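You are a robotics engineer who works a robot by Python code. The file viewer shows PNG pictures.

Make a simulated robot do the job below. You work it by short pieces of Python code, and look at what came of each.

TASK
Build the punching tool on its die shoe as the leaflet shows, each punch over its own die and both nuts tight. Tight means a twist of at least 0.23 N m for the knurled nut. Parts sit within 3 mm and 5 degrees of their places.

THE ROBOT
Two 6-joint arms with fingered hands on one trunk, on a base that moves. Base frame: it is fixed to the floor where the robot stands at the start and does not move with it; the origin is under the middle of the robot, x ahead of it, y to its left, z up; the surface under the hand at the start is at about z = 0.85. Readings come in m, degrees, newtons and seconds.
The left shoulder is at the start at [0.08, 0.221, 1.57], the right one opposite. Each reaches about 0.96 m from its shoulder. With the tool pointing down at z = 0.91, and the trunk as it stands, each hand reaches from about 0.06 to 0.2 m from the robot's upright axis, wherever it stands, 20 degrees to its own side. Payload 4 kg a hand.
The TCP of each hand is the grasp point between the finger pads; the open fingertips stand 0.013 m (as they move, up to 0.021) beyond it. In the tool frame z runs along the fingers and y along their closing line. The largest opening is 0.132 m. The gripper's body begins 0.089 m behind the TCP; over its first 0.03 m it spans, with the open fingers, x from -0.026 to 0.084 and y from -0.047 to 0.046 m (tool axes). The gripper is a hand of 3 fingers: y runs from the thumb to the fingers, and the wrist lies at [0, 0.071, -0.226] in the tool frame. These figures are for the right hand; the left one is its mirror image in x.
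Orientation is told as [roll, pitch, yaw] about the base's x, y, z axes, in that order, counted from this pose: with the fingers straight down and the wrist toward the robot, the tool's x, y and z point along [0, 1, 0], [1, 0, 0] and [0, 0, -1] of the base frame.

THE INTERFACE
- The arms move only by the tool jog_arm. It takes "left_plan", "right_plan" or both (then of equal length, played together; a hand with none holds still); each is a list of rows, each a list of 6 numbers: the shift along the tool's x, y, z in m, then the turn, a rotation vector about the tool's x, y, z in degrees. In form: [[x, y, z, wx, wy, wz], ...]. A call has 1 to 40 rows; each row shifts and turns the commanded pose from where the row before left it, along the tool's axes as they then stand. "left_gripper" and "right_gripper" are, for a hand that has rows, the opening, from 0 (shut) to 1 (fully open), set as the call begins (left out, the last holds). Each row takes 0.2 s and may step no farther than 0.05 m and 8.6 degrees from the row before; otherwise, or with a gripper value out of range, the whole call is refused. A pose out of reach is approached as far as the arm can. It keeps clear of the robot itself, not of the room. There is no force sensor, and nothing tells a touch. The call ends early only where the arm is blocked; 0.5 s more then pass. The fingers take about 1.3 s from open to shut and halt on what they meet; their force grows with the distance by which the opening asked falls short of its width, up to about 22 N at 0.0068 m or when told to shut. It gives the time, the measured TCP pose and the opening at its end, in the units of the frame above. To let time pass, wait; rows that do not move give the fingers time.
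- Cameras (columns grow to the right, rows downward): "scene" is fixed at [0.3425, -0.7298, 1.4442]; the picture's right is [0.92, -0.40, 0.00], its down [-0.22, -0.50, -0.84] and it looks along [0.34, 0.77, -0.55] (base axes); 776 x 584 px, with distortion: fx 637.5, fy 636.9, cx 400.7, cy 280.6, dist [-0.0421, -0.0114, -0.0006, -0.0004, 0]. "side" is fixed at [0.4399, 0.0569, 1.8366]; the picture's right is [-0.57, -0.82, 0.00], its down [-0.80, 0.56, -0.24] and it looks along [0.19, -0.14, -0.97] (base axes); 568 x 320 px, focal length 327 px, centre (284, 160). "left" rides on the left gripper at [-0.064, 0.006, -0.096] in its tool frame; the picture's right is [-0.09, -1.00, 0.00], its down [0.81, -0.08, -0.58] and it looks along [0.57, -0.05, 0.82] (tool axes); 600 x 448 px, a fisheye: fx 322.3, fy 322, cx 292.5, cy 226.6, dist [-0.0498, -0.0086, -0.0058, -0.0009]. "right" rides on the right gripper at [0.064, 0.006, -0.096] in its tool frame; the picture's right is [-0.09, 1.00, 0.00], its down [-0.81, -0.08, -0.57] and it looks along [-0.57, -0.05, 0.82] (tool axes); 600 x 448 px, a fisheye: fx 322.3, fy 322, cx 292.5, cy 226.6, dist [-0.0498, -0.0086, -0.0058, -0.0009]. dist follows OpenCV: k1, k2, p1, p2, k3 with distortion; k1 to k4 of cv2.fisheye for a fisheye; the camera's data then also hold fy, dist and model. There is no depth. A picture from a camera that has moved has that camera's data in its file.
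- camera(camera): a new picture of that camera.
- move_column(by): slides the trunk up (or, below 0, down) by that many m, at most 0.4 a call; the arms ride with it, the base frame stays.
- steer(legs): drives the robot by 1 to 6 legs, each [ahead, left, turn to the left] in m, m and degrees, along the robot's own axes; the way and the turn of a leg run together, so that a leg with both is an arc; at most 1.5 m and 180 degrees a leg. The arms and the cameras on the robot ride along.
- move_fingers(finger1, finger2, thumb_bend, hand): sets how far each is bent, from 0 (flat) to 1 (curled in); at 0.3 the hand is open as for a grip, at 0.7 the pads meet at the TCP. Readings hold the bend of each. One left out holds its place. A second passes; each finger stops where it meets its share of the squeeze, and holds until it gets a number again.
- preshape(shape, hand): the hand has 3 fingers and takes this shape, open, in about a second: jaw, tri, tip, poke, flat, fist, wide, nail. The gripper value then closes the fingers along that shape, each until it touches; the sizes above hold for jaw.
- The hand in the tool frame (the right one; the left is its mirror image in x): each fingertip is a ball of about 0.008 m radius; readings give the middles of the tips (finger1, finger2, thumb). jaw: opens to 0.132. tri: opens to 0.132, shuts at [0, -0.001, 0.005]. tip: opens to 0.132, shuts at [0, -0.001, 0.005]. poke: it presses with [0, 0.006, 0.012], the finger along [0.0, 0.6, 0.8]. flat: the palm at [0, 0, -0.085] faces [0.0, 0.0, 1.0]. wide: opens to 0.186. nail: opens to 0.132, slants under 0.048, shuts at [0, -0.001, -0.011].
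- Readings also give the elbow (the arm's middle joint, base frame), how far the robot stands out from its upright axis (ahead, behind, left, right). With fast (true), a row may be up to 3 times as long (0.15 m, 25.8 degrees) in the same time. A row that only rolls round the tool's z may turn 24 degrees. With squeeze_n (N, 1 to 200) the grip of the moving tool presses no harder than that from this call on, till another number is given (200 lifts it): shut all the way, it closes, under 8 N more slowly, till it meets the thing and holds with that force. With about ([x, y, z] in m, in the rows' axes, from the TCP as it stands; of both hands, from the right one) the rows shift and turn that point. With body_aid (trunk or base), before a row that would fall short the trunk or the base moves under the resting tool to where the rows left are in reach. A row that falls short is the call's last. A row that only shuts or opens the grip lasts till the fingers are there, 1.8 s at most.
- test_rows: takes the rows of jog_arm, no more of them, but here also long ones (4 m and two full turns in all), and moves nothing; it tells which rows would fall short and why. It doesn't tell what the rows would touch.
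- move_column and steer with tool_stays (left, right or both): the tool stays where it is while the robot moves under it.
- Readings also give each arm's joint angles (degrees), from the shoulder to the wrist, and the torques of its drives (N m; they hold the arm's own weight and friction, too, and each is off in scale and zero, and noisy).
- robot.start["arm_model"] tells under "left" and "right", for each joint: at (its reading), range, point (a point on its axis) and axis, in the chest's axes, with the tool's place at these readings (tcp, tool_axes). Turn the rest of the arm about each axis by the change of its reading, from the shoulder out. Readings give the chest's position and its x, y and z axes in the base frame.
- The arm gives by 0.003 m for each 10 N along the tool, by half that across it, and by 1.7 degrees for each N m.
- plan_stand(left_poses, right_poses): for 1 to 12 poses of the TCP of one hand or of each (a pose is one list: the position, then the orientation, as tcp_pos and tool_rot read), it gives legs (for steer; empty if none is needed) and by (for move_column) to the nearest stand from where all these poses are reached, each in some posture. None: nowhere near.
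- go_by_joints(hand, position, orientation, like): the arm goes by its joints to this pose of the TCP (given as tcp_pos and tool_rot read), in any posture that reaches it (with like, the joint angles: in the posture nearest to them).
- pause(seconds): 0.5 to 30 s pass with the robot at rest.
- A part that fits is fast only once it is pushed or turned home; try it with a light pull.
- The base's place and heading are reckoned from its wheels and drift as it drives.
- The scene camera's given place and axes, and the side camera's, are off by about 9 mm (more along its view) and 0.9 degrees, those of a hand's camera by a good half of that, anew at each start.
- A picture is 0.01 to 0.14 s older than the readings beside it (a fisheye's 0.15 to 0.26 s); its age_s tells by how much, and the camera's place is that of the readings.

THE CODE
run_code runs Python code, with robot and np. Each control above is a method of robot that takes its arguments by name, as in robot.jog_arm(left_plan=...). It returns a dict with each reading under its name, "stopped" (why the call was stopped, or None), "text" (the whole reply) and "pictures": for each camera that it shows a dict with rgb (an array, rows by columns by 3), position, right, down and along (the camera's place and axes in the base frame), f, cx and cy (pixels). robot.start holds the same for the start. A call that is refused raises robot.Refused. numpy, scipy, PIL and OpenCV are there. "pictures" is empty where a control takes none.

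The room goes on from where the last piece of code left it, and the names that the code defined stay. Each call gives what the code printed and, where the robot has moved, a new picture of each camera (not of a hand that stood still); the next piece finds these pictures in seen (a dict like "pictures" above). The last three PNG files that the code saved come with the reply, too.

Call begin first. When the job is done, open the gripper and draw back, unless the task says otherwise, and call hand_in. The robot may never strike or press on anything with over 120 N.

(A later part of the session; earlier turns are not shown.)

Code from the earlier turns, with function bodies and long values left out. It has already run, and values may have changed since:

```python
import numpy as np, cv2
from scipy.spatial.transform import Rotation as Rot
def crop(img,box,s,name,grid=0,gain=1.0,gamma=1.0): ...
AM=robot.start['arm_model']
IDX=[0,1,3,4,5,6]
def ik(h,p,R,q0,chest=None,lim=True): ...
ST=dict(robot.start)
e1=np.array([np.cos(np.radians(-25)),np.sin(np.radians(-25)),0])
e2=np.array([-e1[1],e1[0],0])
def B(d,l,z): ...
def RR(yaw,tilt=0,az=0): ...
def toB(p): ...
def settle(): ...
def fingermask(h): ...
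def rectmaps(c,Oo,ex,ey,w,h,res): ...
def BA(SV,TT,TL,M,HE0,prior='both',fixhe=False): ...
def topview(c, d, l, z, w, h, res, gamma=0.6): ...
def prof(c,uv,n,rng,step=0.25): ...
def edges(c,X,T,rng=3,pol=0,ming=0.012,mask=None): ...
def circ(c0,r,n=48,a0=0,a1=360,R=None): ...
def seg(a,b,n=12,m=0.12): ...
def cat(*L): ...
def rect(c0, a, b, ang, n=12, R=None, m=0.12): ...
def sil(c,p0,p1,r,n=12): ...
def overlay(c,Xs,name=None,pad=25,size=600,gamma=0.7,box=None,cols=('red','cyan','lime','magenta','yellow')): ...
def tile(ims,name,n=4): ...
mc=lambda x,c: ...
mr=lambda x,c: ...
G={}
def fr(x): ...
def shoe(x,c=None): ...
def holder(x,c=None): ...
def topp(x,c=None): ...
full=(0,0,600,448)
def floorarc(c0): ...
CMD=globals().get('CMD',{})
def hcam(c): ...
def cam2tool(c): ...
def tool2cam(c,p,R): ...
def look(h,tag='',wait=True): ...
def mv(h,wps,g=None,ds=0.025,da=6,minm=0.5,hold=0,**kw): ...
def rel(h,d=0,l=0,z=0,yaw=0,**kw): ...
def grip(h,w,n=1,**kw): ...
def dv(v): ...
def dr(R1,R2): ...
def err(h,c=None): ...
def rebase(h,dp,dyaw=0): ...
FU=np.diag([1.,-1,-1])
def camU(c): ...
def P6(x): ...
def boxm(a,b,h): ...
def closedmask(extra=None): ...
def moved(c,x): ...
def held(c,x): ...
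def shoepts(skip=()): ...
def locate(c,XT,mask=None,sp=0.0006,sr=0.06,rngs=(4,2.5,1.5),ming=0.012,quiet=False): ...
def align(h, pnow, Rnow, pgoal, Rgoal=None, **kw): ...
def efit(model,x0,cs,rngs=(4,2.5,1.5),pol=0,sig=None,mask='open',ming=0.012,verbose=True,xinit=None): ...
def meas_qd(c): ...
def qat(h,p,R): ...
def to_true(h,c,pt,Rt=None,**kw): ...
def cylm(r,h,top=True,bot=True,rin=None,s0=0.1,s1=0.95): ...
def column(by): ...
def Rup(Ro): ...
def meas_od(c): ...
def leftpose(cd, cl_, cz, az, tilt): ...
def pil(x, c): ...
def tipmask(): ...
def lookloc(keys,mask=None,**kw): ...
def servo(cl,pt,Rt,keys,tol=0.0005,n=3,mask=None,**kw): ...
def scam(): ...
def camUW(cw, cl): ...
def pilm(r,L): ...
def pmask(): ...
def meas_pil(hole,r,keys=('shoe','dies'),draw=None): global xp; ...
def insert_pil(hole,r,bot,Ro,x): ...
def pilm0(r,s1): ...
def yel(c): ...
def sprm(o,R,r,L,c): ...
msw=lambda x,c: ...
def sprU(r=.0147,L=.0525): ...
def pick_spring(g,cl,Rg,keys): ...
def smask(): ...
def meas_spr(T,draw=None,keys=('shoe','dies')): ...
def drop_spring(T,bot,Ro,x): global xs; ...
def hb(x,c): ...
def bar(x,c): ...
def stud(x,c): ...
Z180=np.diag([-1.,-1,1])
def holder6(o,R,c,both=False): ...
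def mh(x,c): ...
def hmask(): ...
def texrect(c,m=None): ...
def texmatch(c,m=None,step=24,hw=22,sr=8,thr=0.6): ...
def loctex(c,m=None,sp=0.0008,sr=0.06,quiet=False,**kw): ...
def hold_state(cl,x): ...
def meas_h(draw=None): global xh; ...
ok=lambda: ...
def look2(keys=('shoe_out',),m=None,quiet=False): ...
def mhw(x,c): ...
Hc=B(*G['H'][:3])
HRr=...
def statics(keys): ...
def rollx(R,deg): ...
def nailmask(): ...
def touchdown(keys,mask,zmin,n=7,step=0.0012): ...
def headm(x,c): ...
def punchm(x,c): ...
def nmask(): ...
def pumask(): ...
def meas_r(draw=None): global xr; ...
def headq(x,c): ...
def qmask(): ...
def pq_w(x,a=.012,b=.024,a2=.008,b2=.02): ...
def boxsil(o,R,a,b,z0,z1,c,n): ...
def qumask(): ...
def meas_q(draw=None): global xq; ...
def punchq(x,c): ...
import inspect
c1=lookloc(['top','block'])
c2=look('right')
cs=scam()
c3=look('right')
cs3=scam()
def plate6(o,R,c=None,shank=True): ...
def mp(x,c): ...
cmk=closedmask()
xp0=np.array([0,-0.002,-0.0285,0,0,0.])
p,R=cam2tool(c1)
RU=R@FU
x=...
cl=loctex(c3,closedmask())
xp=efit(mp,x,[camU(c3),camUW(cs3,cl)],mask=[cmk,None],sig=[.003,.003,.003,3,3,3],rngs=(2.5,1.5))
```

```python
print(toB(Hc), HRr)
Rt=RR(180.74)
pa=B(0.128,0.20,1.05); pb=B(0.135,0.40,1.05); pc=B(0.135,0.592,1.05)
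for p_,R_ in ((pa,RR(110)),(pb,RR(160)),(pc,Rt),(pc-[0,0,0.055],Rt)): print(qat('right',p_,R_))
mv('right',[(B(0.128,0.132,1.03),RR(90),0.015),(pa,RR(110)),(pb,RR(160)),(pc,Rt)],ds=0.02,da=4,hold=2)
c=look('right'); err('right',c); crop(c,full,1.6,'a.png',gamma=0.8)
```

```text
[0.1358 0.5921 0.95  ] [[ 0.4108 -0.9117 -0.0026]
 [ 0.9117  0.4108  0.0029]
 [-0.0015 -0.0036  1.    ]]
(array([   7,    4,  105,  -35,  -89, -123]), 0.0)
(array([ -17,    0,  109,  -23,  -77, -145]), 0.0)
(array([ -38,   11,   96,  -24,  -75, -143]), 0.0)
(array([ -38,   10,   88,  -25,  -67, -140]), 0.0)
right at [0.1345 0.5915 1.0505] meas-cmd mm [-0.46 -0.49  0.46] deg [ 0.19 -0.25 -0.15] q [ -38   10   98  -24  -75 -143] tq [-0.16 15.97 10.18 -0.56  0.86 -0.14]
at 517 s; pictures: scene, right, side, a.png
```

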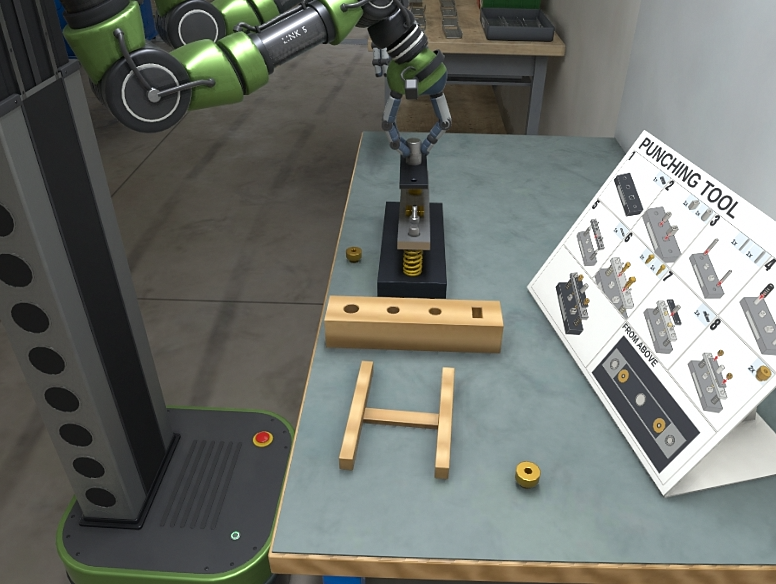

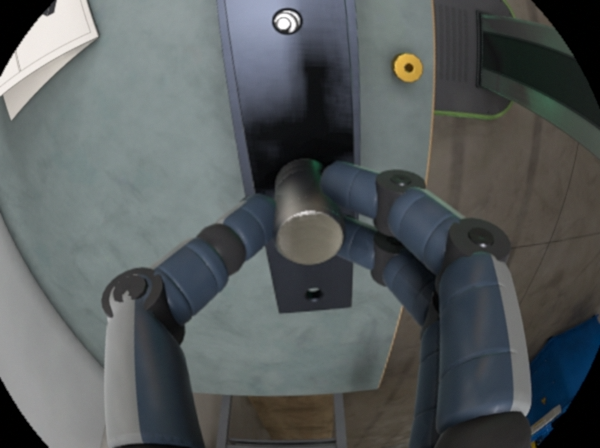

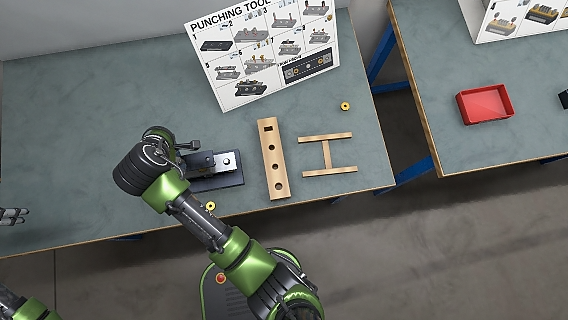

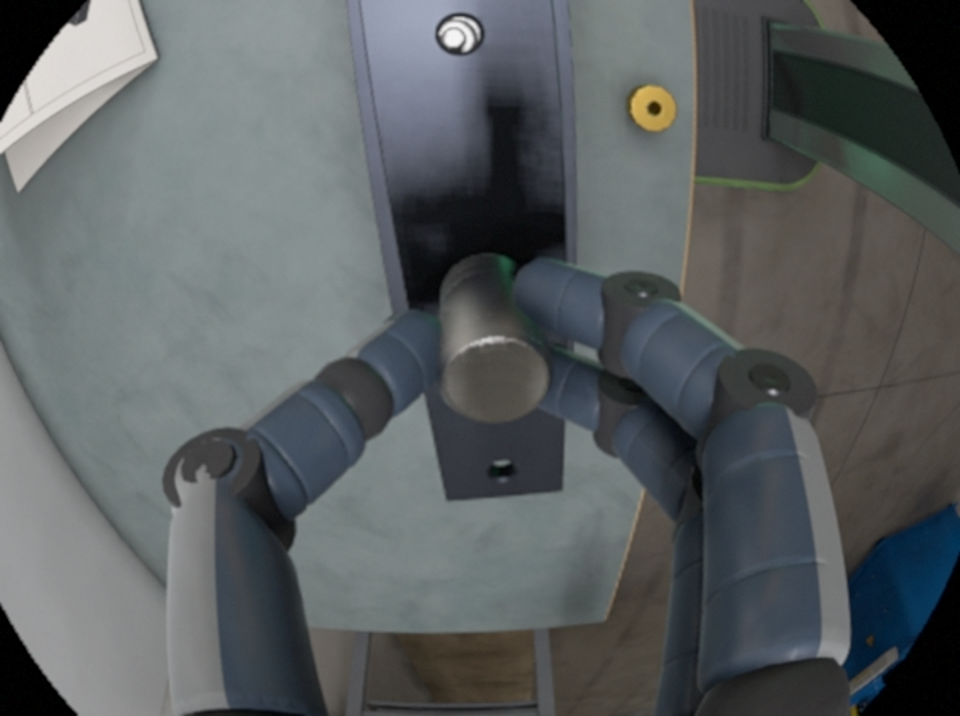

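```python
platepoly=[(222,0),(356,0),(358,320),(272,320),(245,190)]
def pstate(xp,show=None):
    c=look('right'); cs=scam(); cl=loctex(c,closedmask(platepoly),quiet=False)
    x=efit(mp,xp,[camU(c),camUW(cs,cl)],mask=[cmk,None],sig=[.001,.001,.001,1,1,2],rngs=(4,2.5,1.5))
    o,Ro=held(cl,x); 
    Rgoal=HRr@Z180
    print('in hand',np.round(x[:3]*1000,2),np.round(x[3:],2),' plate top centre',toB(o),'off',dv(o-Hc),'rot',dr(Ro,Rgoal))
    for s in (1,-1): print('   hole',s,dv(o+s*0.07*Ro[:,0]-0.008*Ro[:,2]-(Hc-s*0.07*HRr[:,0])))
    if show:
        st=np.vstack([circ(Hc+s*0.07*HRr[:,0]+[0,0,0.031],0.003,16)[0] for s in(1,-1)])
        tile([overlay(cl,[plate6(o,Ro)[0],st],size=700,box=(250,0,330,80)),overlay(cs,[plate6(o,Ro)[0],st],size=700,box=(365,140,465,240))],show,2)
    return x,cl,o,Ro
print(Z180)
xp,cl,o,Ro=pstate(xp,'a.png')
```

```text
[[-1.  0.  0.]
 [ 0. -1.  0.]
 [ 0.  0.  1.]]
   loctex n 240 med px 0.09 shift [-0.33  0.15  0.44] [ 0.02  0.05 -0.03]
   n [113, 137] med 0.5
in hand [ -0.85  -2.24 -28.63] [ 0.6  -0.3   0.97]  plate top centre [0.132  0.5925 1.0224] off [-3.84  0.38 72.4 ] rot [-0.02 -0.6   0.78]
   hole 1 [-2.78  0.39 64.44]
   hole -1 [-4.68  0.35 64.36]
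at 518 s; pictures: scene, side, a.png
```

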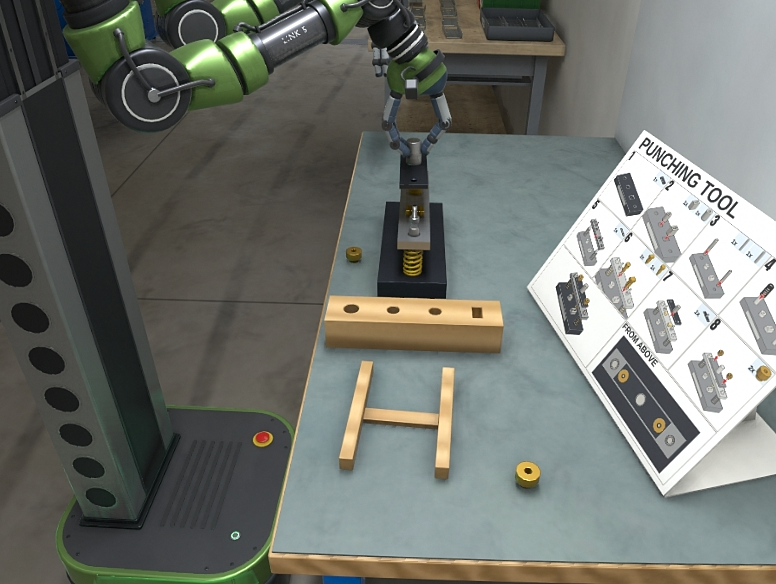

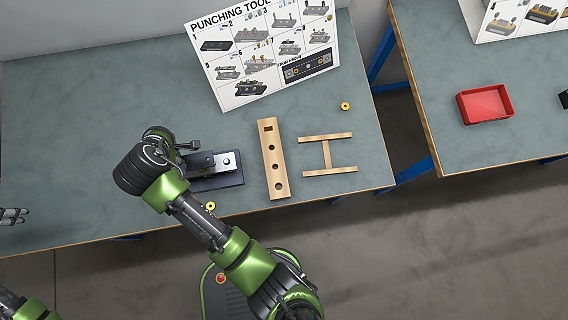

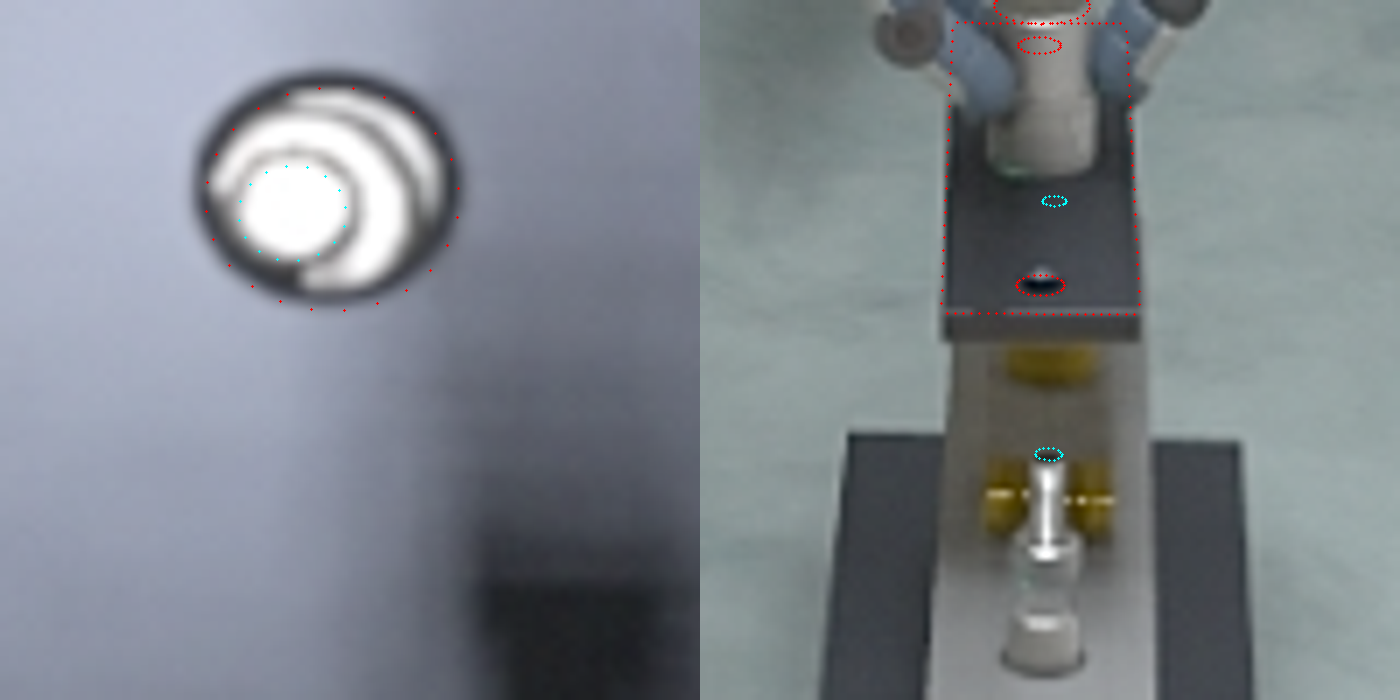

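```python
def darkhole(c):
    d={k:v for k,v in c.items() if k!='_g'}; im=c['rgb'].copy()
    sub=im[0:45,265:315].astype(np.float32); g=sub.mean(2)
    # find the dark ring, fill it
    ring=(g<np.median(g[:,:4])*0.72).astype(np.uint8)
    n,lab,stt,cen=cv2.connectedComponentsWithStats(ring)
    if n>1:
        k=1+np.argmax(stt[1:,4]); pts=np.argwhere(lab==k)[:,::-1].astype(np.int32); hull=cv2.convexHull(pts)
        m=np.zeros(g.shape,np.uint8); cv2.fillConvexPoly(m,hull,1); m=cv2.erode(m,np.ones((3,3)))
        sub[m>0]=np.percentile(sub[lab==k],15,axis=0); im[0:45,265:315]=sub.astype(np.uint8)
    d['rgb']=im; return d
def pstate(xp,show=None):
    c=look('right'); cs=scam(); cl=loctex(c,closedmask(platepoly),quiet=True)
    x=efit(mp,xp,[camU(darkhole(c)),camUW(cs,cl)],mask=[cmk,None],sig=[.0007,.0007,.0007,1,1,2],rngs=(4,2.5,1.5))
    o,Ro=held(cl,x); 
    Rgoal=HRr@Z180
    print('in hand',np.round(x[:3]*1000,2),np.round(x[3:],2),' plate top centre',toB(o),'off',dv(o-Hc),'rot',dr(Ro,Rgoal))
    for s in (1,-1): print('   hole',s,dv(o+s*0.07*Ro[:,0]-0.008*Ro[:,2]-(Hc-s*0.07*HRr[:,0])))
    if show:
        st=np.vstack([circ(Hc+s*0.07*HRr[:,0]+[0,0,0.031],0.003,16)[0] for s in(1,-1)])
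        tile([overlay(cl,[plate6(o,Ro)[0],st],size=700,box=(250,0,330,80)),overlay(cs,[plate6(o,Ro)[0],st],size=700,box=(365,140,465,240))],show,2)
    return x,cl,o,Ro
xp,cl,o,Ro=pstate(xp)
align('right',o,Ro,Hc+[0,0,0.045],HRr@Z180,ds=0.008,hold=1)
xp,cl,o,Ro=pstate(xp,'a.png')
```

```text
n [100, 138] med 0.57
in hand [ -0.34  -2.14 -28.31] [ 0.25 -0.25  1.18]  plate top centre [0.1321 0.592  1.0229] off [-3.75 -0.07 72.91] rot [ 0.01 -0.23  0.98]
   hole 1 [-2.49 -0.05 64.9 ]
   hole -1 [-4.89 -0.11 64.92]
   n [100, 136] med 0.6
in hand [ -0.21  -2.2  -27.84] [0.   0.14 1.08]  plate top centre [0.1358 0.5914 0.9947] off [ 0.03 -0.69 44.76] rot [ 0.33  0.64 -0.13]
   hole 1 [-0.18 -0.65 36.36]
   hole -1 [ 0.13 -0.65 37.17]
at 520 s; pictures: scene, right, side, a.png
```

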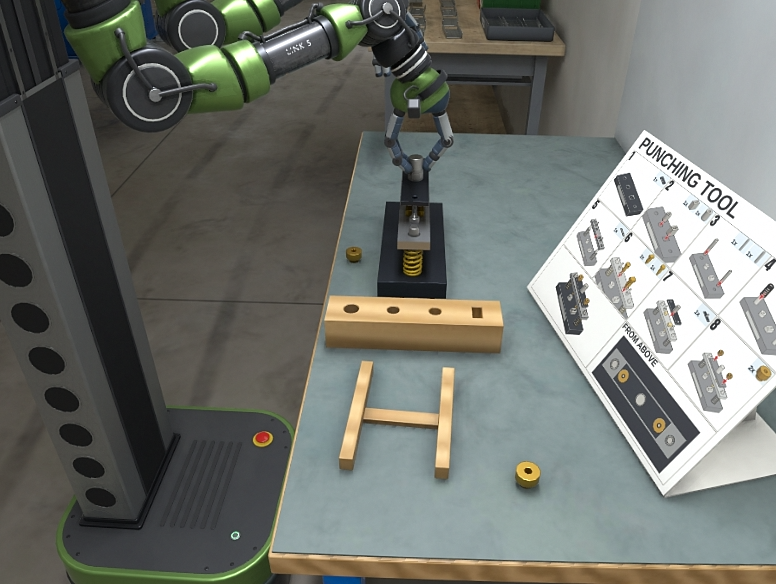

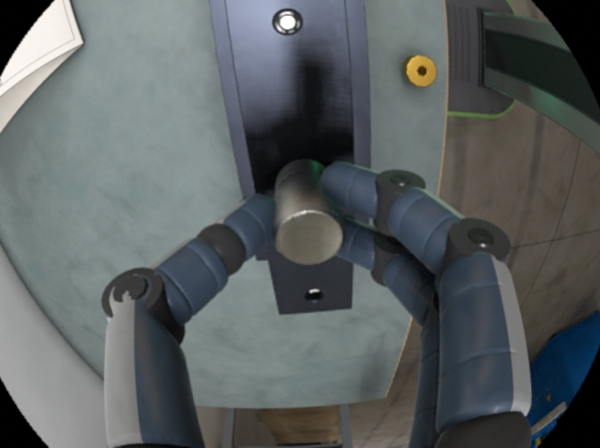

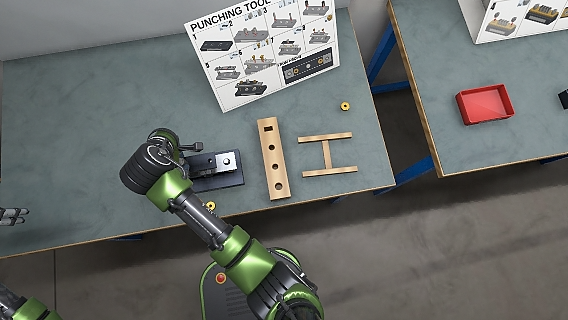

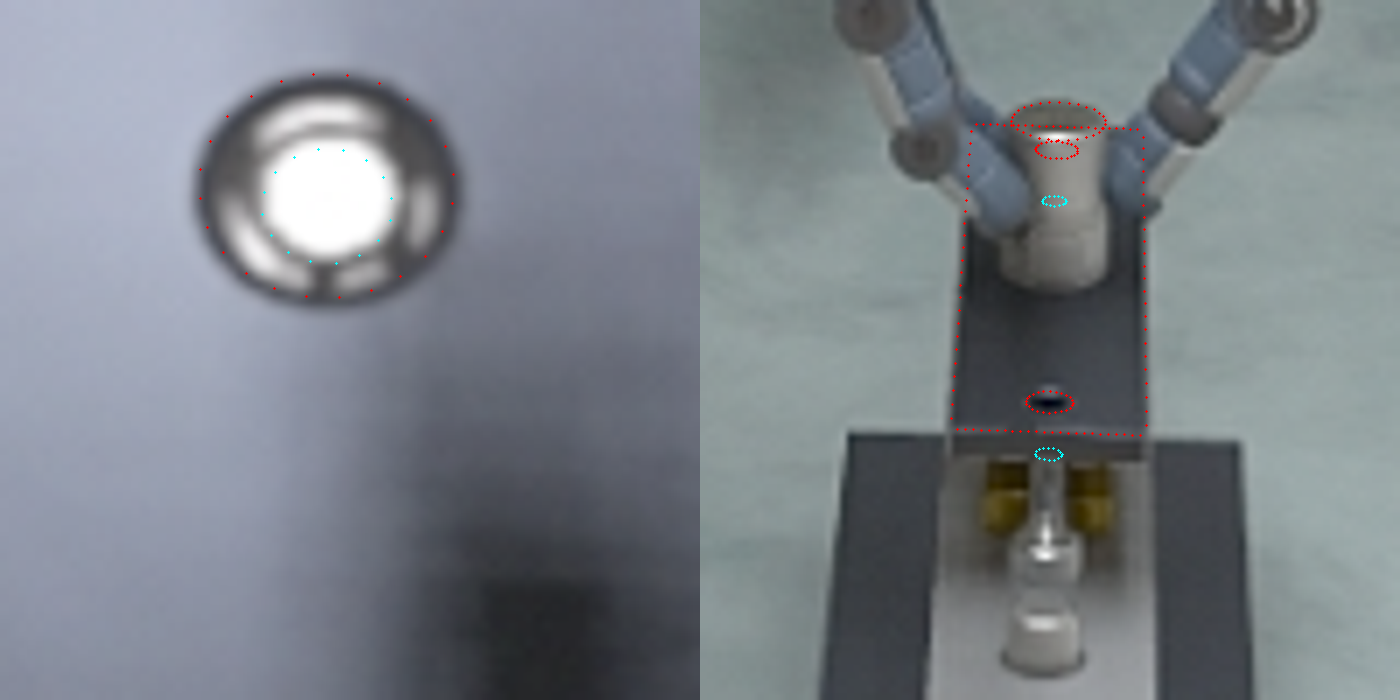

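```python
err('right',cl)
rel('right',z=-0.009,l=0.0004,ds=0.003,hold=1)
xp,cl,o,Ro=pstate(xp,'a.png'); err('right',cl)
crop(cl,(240,260,380,340),6,'b.png',gamma=0.6)
```

```text
right at [0.1383 0.5911 1.0226] meas-cmd mm [-0.61 -0.88  0.47] deg [ 0.11  0.21 -0.23] q [ -38   11   92  -24  -72 -141] tq [ 0.24 15.71  9.84 -0.56  0.77 -0.1 ]
   n [99, 144] med 0.64
in hand [ -0.22  -2.18 -27.95] [-0.25  0.29  1.28]  plate top centre [0.1364 0.5923 0.9859] off [ 0.58  0.14 35.96] rot [0.46 0.96 0.07]
   hole 1 [ 0.56  0.2  27.38]
   hole -1 [ 0.4   0.19 28.54]
right at [0.1388 0.592  1.0139] meas-cmd mm [-0.04 -0.45  0.78] deg [ 0.09  0.28 -0.23] q [ -38   11   91  -25  -70 -140] tq [-0.61 16.35 10.05 -0.67  1.01 -0.09]
at 522 s; pictures: scene, right, side, a.png, b.png
```

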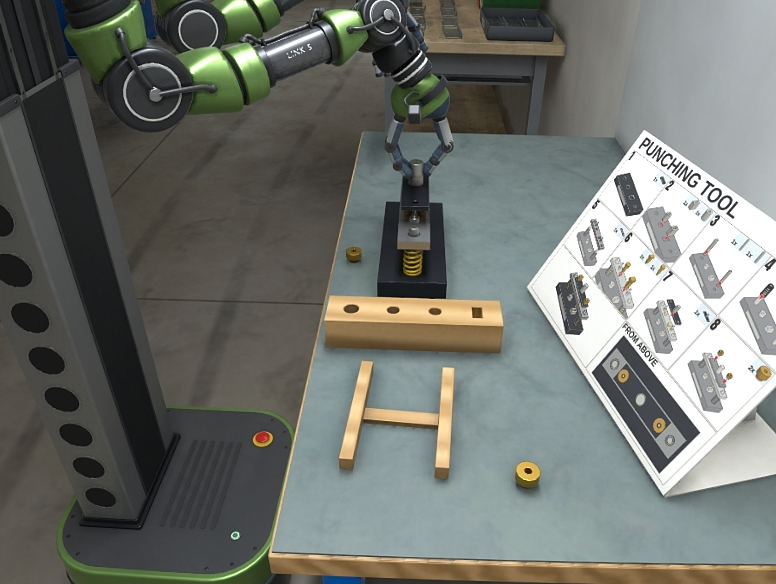

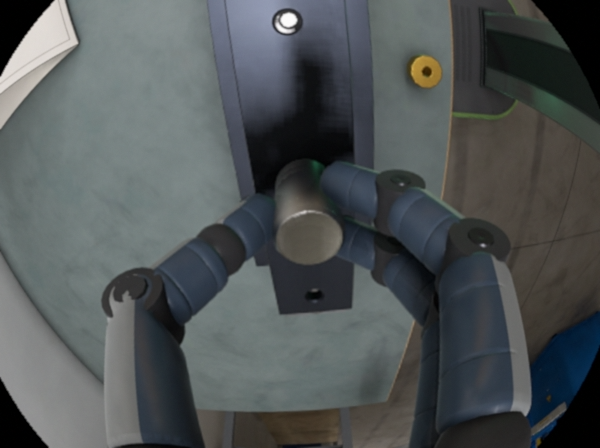

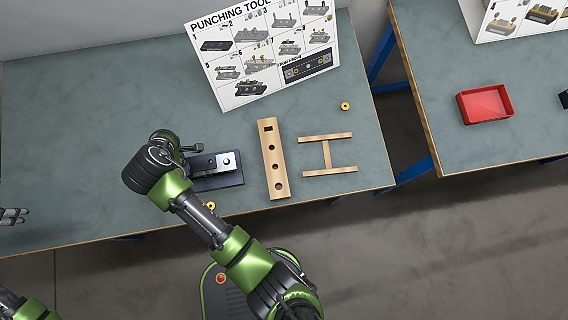

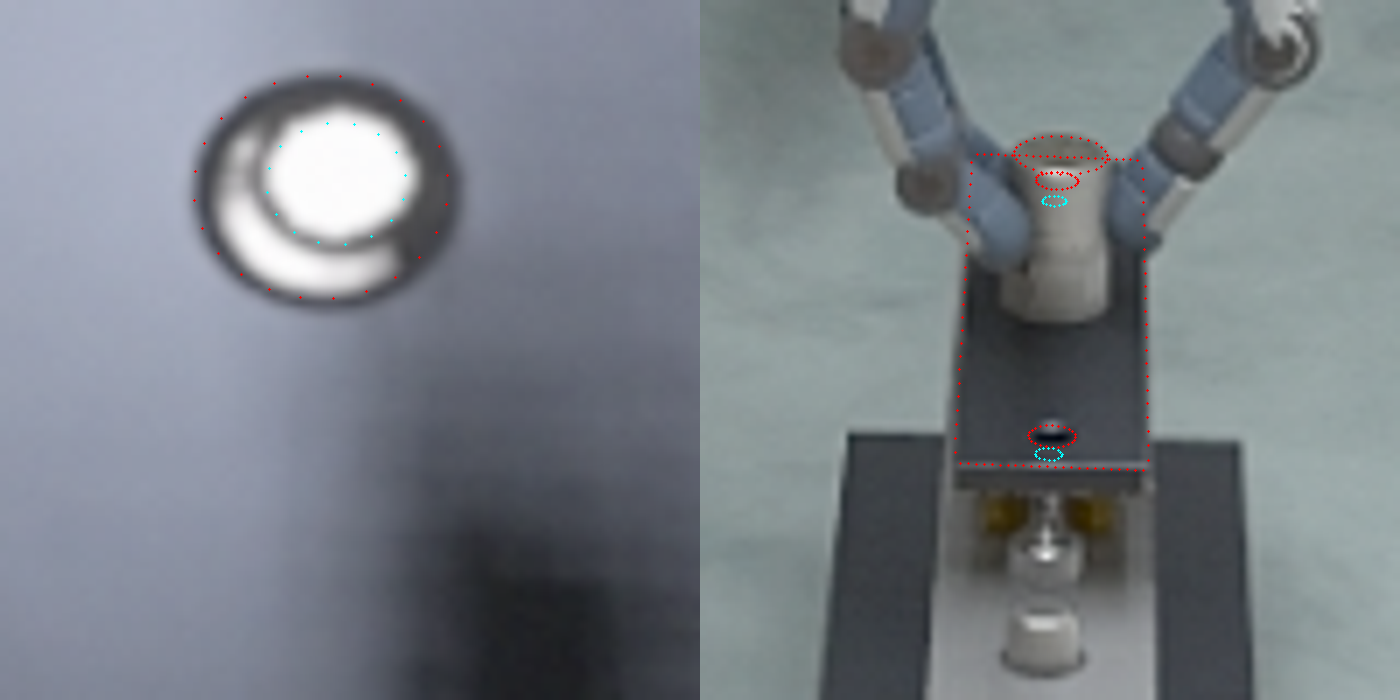

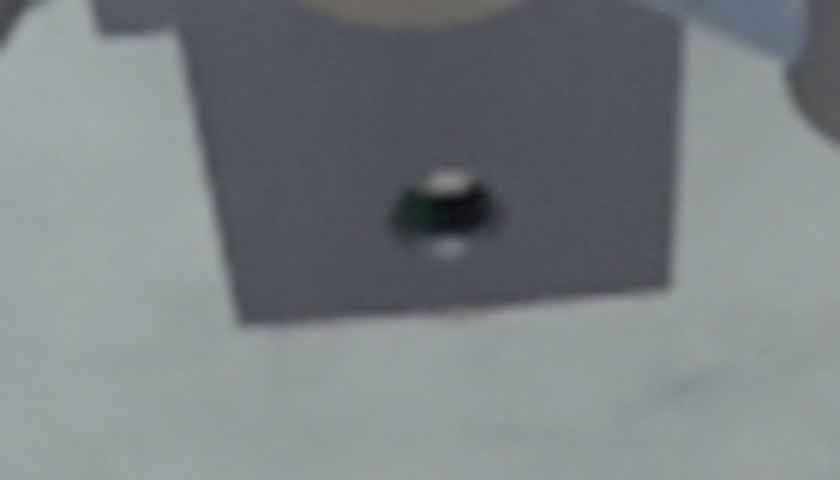

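```python
rel('right',z=-0.008,d=-0.0004,l=-0.0003,ds=0.003,hold=1)
xp,cl,o,Ro=pstate(xp); err('right',cl)
rel('right',z=-0.007,ds=0.003,hold=1)
xp,cl,o,Ro=pstate(xp,'a.png'); err('right',cl)
crop(cl,(240,260,380,340),6,'b.png',gamma=0.6)
```

```text
n [99, 144] med 0.48
in hand [ -0.34  -2.07 -28.07] [-0.19  0.37  1.28]  plate top centre [0.1366 0.5924 0.9778] off [ 0.76  0.29 27.87] rot [0.52 0.88 0.07]
   hole 1 [ 0.75  0.35 19.22]
   hole -1 [ 0.59  0.35 20.52]
right at [0.1389 0.592  1.0059] meas-cmd mm [ 0.41 -0.11  0.81] deg [ 0.07  0.25 -0.22] q [ -38   11   90  -25  -69 -140] tq [-0.52 15.7   9.94 -0.6   0.89 -0.18]
   n [99, 144] med 0.74
in hand [ -0.16  -2.33 -27.51] [-0.7   0.4   1.13]  plate top centre [0.1356 0.5921 0.9716] off [-0.19 -0.05 21.59] rot [ 0.58  1.37 -0.08]
   hole 1 [-0.45  0.02 12.87]
   hole -1 [-0.25  0.01 14.32]
right at [0.1382 0.5918 0.999 ] meas-cmd mm [-0.29 -0.29  0.96] deg [ 0.1   0.23 -0.22] q [ -38   10   89  -25  -68 -139] tq [ 0.39 15.88  9.94 -0.72  0.78 -0.22]
at 524 s; pictures: scene, right, side, a.png, b.png
```

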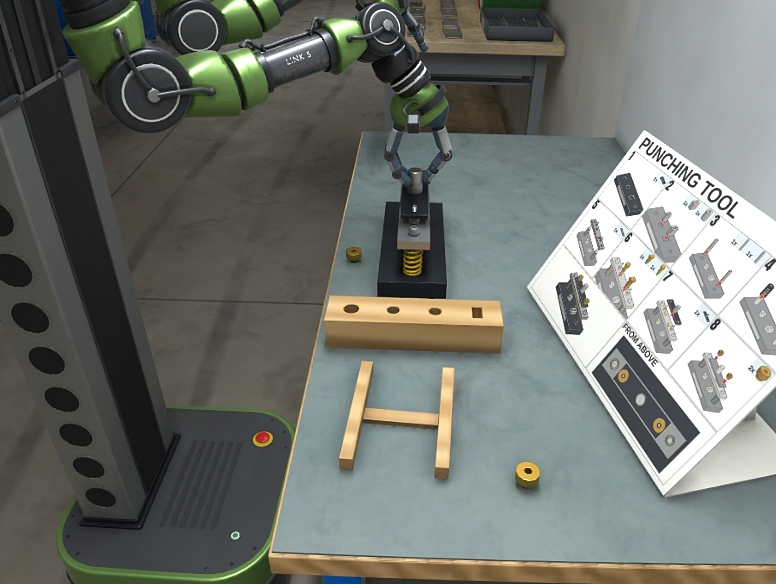

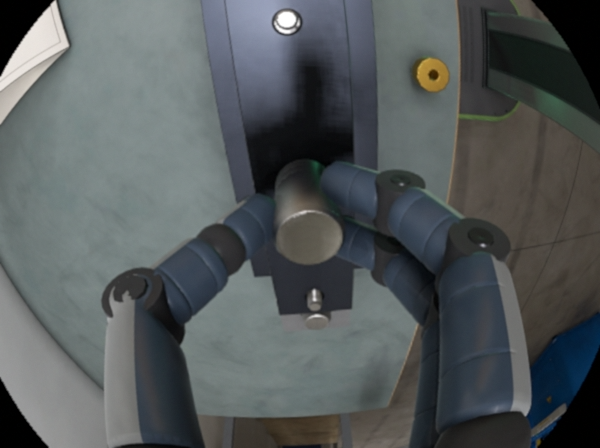

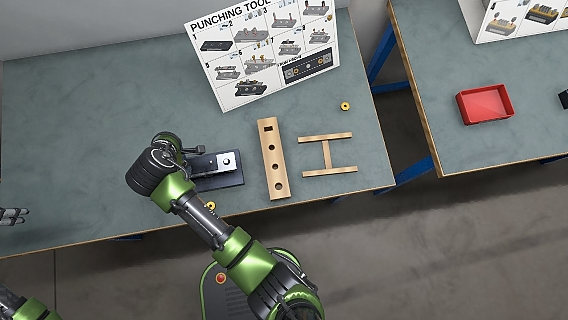

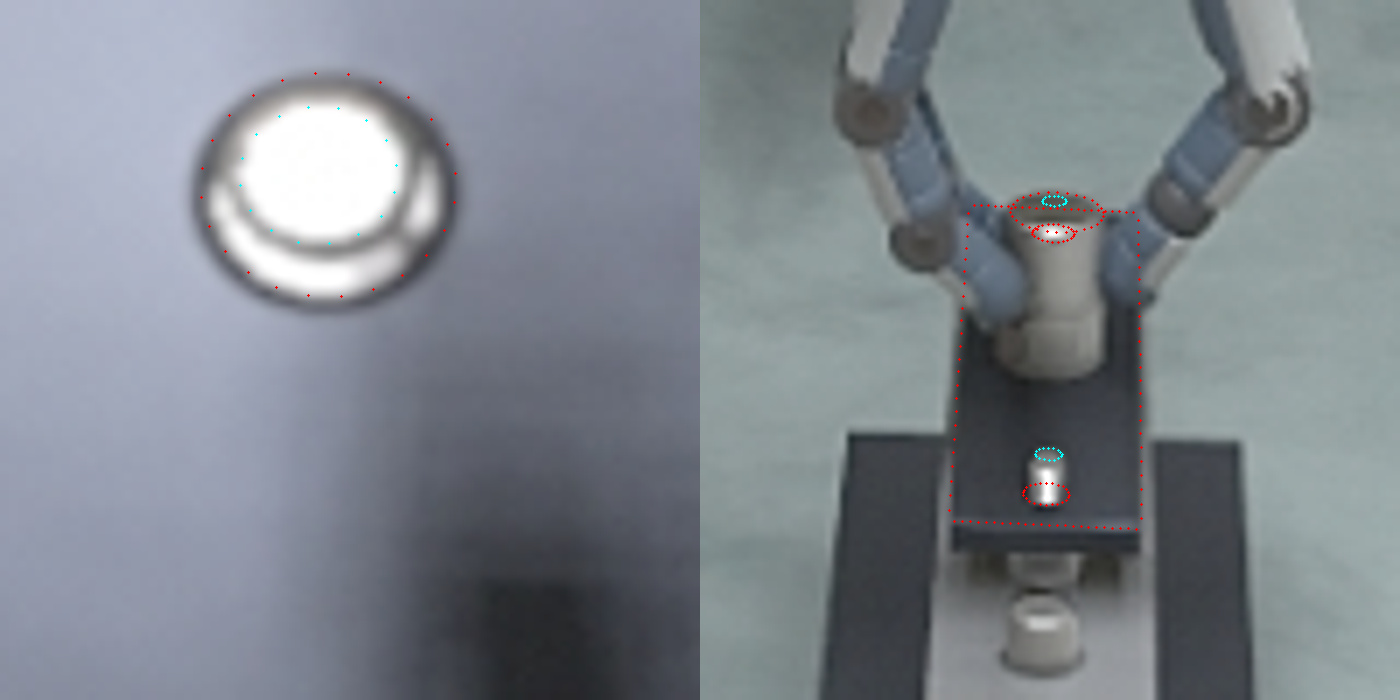

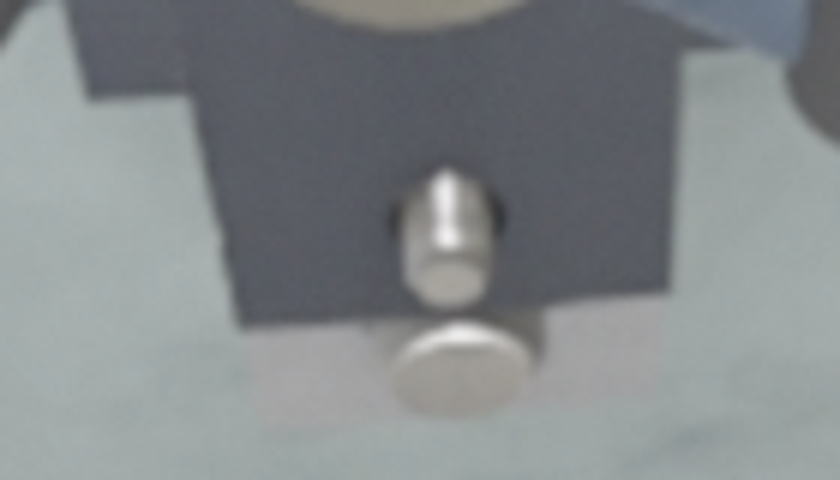

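```python
for k in range(7):
    rel('right',z=-0.0015,hold=1); c=look('right'); cl=loctex(c,closedmask(platepoly),quiet=True); z=cam2tool(cl)[0][2]
    print('z %.4f lag %.2f'%(z,(z-CMD['right'][0][2])*1000),np.array(ST['right_joint torques'])[IDX])
    if ST['right_joint torques'][3]<7.6: break
xp,cl,o,Ro=pstate(xp,'a.png')
```

```text
z 0.9974 lag 0.86 [ 0.8  16.42  9.9  -0.72  0.85 -0.2 ]
z 0.9959 lag 0.81 [-1.54 16.38 10.41 -0.66  0.8  -0.21]
z 0.9956 lag 2.05 [ 0.28 14.57  8.59 -0.46  0.66 -0.22]
z 0.9954 lag 3.33 [-0.25 13.13  6.92 -0.23  0.41 -0.23]
   n [98, 140] med 0.67
in hand [ -0.23  -2.25 -27.08] [-1.25  0.27  1.26]  plate top centre [0.136  0.5921 0.9684] off [ 0.19 -0.04 18.41] rot [0.42 1.9  0.03]
   hole 1 [-0.01  0.01  9.87]
   hole -1 [-0.08  0.01 10.95]
at 529 s; pictures: scene, right, side, a.png
```

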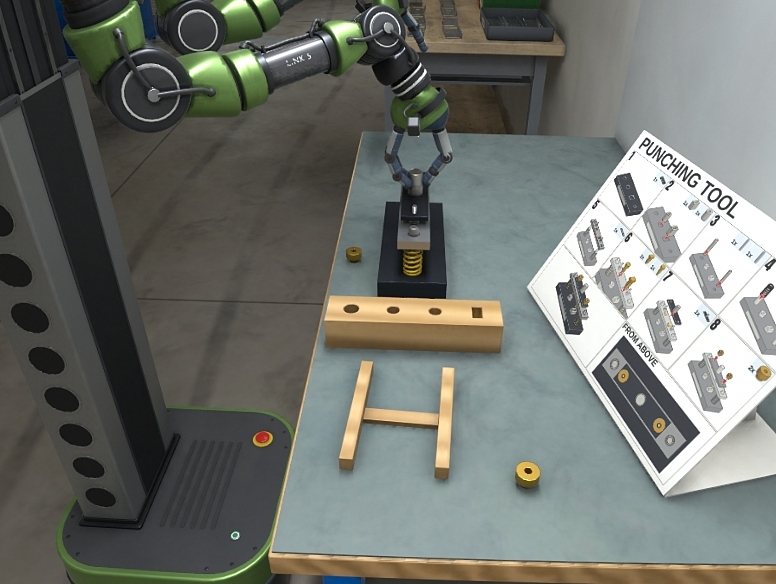

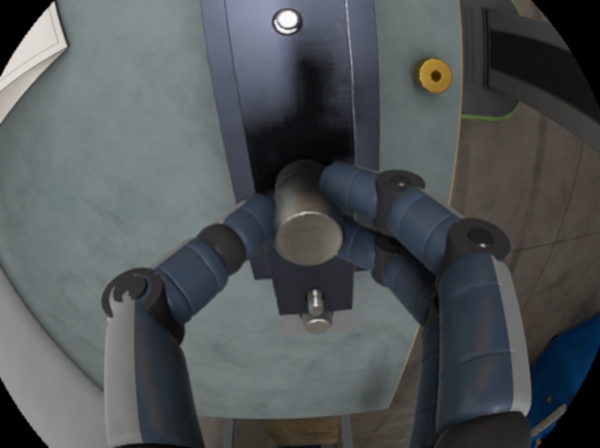

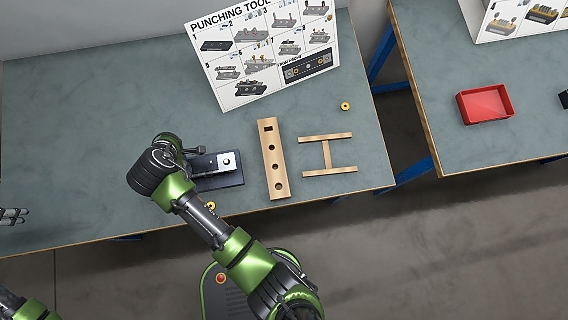

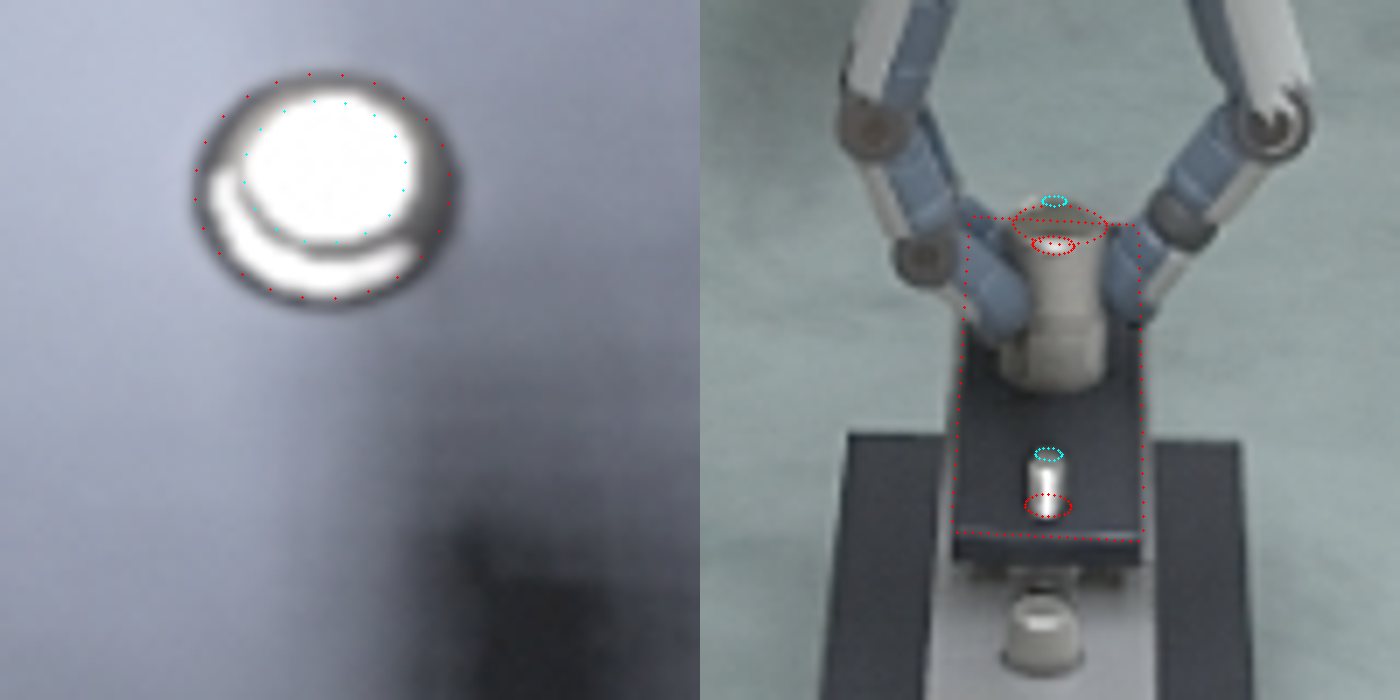

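```python
grip('right',0.024,2)
grip('right',0.05,2)
rel('right',z=0.04,ds=0.01,hold=1)
c=look('right'); cl=loctex(c,tipmask()); err('right',cl); cs=scam()
def mpw(x,c):
    o=B(*x[:3]); R=Rot.from_rotvec(np.radians(x[3]*e1+x[4]*e2)).as_matrix()@Rot.from_euler('z',x[5]-25,degrees=True).as_matrix()
    return cat(rect(o,.1693,.0434,0,24,R=R,m=0.03),circ(o+R[:,2]*0.0377,0.011,30,R=R))
G['TP']=efit(mpw,[0.1358,0.5921,0.968,0,0,90.74],[cl,cs],mask=[tipmask(),None],sig=[.002,.002,.002,2,2,2]); print(G['TP'])
tile([overlay(cl,mpw(G['TP'],cl)[0],size=800),overlay(cs,mpw(G['TP'],cs)[0],size=800)],'a.png',2)
```

```text
grip 0.0238 [0.64, 0.64, 0.63] [[0.0117, 0.0174, 0.0051], [-0.0127, 0.0182, 0.0041], [-0.0002, -0.0188, 0.0038]]
grip 0.0496 [0.55, 0.55, 0.55] [[0.0114, 0.0334, 0.0049], [-0.0128, 0.0327, 0.0049], [0.0003, -0.0345, 0.0036]]
   loctex n 240 med px 0.1 shift [0.93 0.44 0.27] [ 0.03  0.04 -0.03]
right at [0.1377 0.5918 1.0336] meas-cmd mm [-0.79 -0.36  1.53] deg [ 0.1   0.24 -0.2 ] q [ -38   11   94  -24  -73 -141] tq [-0.88 13.71  7.4  -0.33  0.51 -0.14]
   n [101, 125] med 0.33
[ 0.1358  0.5927  0.9675  0.3003  0.0919 90.759 ]
at 533 s; pictures: scene, right, side, a.png
```

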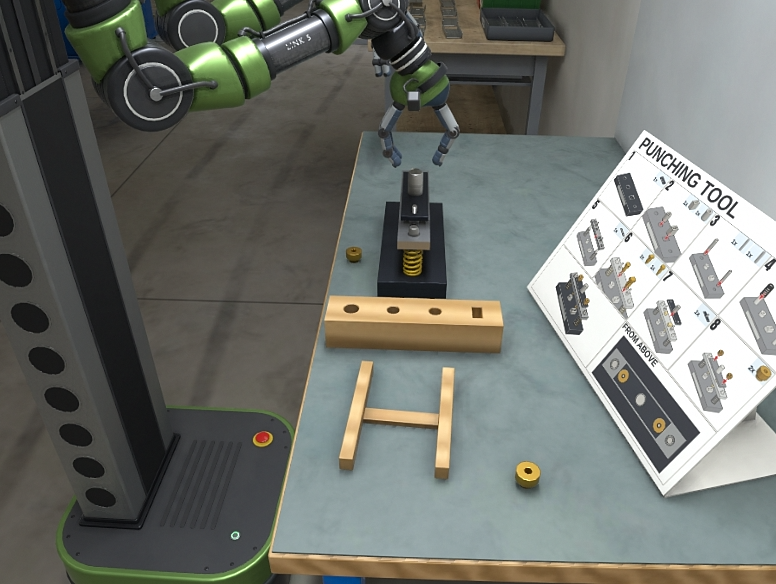

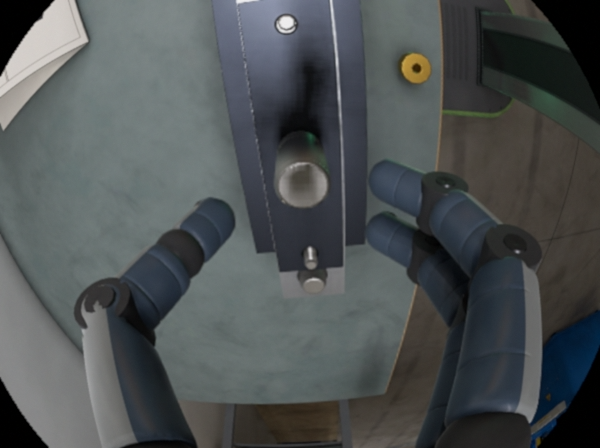

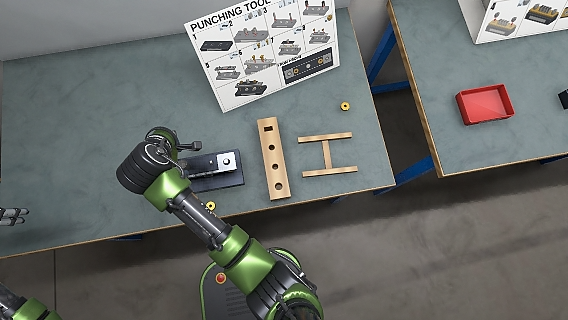

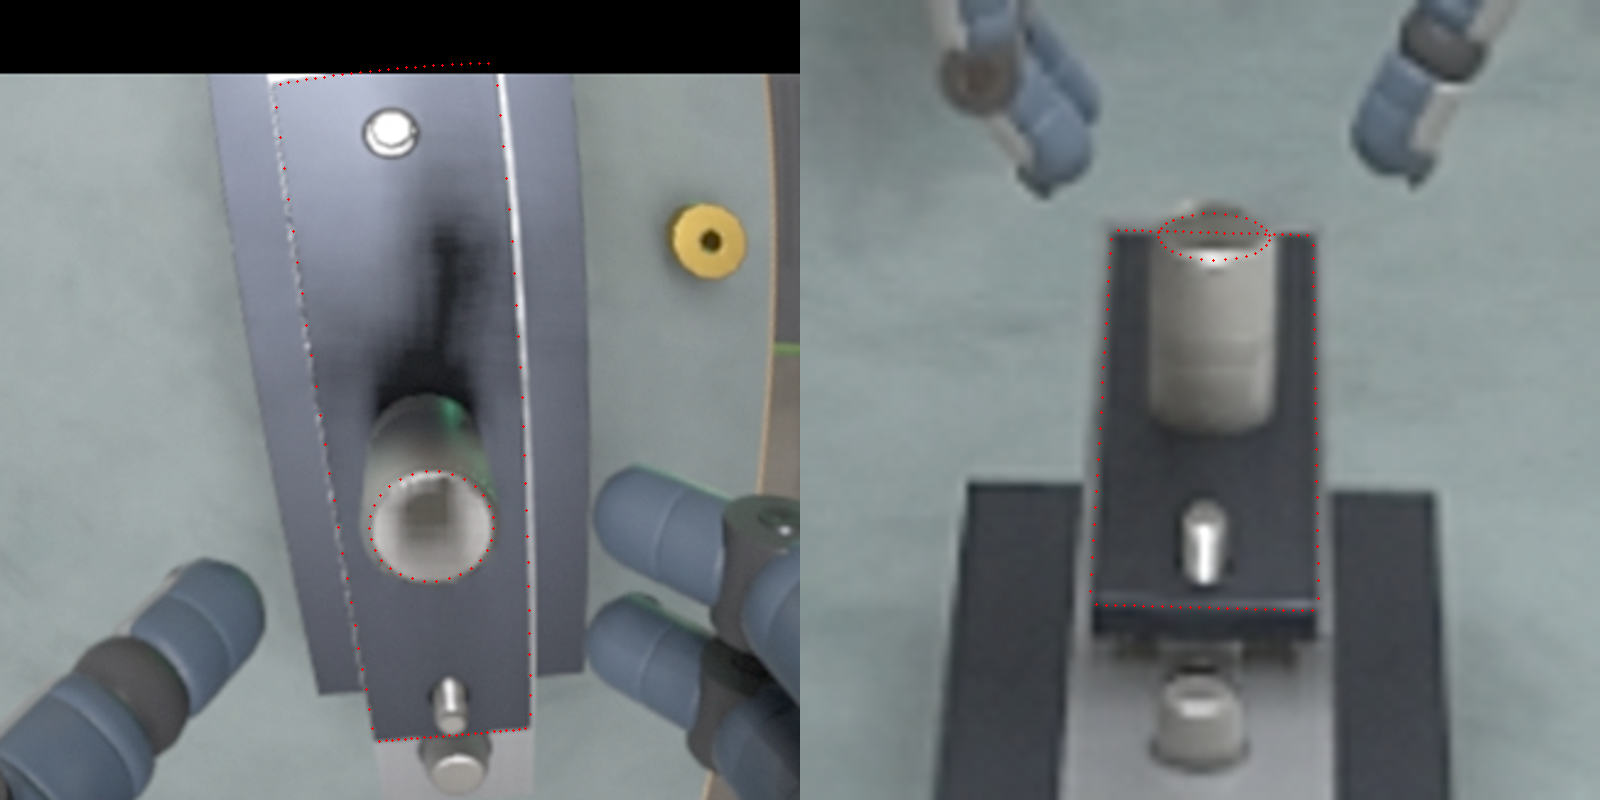

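```python
print(np.array(AM['right']['range']), ST['chest position'], {k:v for k,v in ST.items() if 'column' in k or 'trunk' in k})
S1=Hc-0.07*HRr[:,0]; S2p=Hc+0.07*HRr[:,0]
def yawrange(p,dz=0,dxy=(0,0)):
    ch=(np.array(ST['chest position'])+[0,0,dz]+dxy[0]*e1+dxy[1]*e2,np.array(ST['chest axes']).T); rg=np.array(AM['right']['range']); out=[]
    q0,e=ik('right',p,RR(150),ST['right_joint angles'],ch,lim=False)
    if e>1e-3: return None
    for s in (-1,1):
        q=q0; y=150
        while abs(y-150)<330:
            q1,e=ik('right',p,RR(y+s*5),q,ch,lim=False); m=np.minimum(q1-rg[:,0],rg[:,1]-q1)[IDX]
            if e>1e-3 or m.min()<3: break
            q=q1;y+=s*5
        out.append((y,int(np.argmin(m)) if e<1e-3 else 'reach',np.round(q[IDX]).astype(int).tolist()))
    return out
for nm,S in (('S1',S1),('S2',S2p)):
    for dz in (0.12,0.08,0.04,0,-0.1):
        print(nm,dz,yawrange(np.r_[S[:2],0.993],dz))
cs=scam(); crop(cs,(660,310,776,430),8,'a.png')
```

```text
[[-107.  107.]
 [ -66.  124.]
 [   0.    0.]
 [   2.  147.]
 [-164.  164.]
 [-115.  115.]
 [-172.  172.]] [0.2762, 0.3295, 1.5693] {'trunk travel left (down, up)': [-0.823, 0.017]}
S1 0.12 [(-145, 5, [-24, 6, 73, 11, -40, 163]), (195, 5, [-27, 6, 73, -12, -40, -161])]
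S1 0.08 [(55, 4, [-29, 29, 47, -17, -112, -27]), (195, 5, [-27, 4, 82, -11, -47, -163])]
S1 0.04 [(85, 4, [-32, 22, 65, -33, -110, -58]), (195, 5, [-27, 3, 90, -10, -54, -165])]
S1 0 [(95, 4, [-33, 19, 76, -37, -111, -71]), (195, 5, [-27, 3, 96, -9, -61, -166])]
S1 -0.1 [(120, 4, [-34, 17, 96, -43, -110, -102]), (195, 5, [-27, 7, 110, -8, -77, -169])]
S2 0.12 [(135, 'reach', [-46, 40, 18, -44, -67, -68]), (210, 5, [-40, 19, 55, -11, -35, -163])]
S2 0.08 [(110, 'reach', [-46, 42, 22, -35, -86, -55]), (210, 5, [-40, 17, 66, -9, -43, -165])]
S2 0.04 [(75, 'reach', [-43, 51, 12, -20, -98, -29]), (210, 5, [-40, 15, 74, -8, -50, -167])]
S2 0 [(90, 4, [-44, 38, 46, -29, -111, -50]), (210, 5, [-40, 15, 82, -8, -57, -168])]
S2 -0.1 [(120, 4, [-46, 30, 75, -42, -112, -88]), (205, 5, [-41, 17, 95, -10, -74, -165])]
at 533 s; pictures: a.png
```

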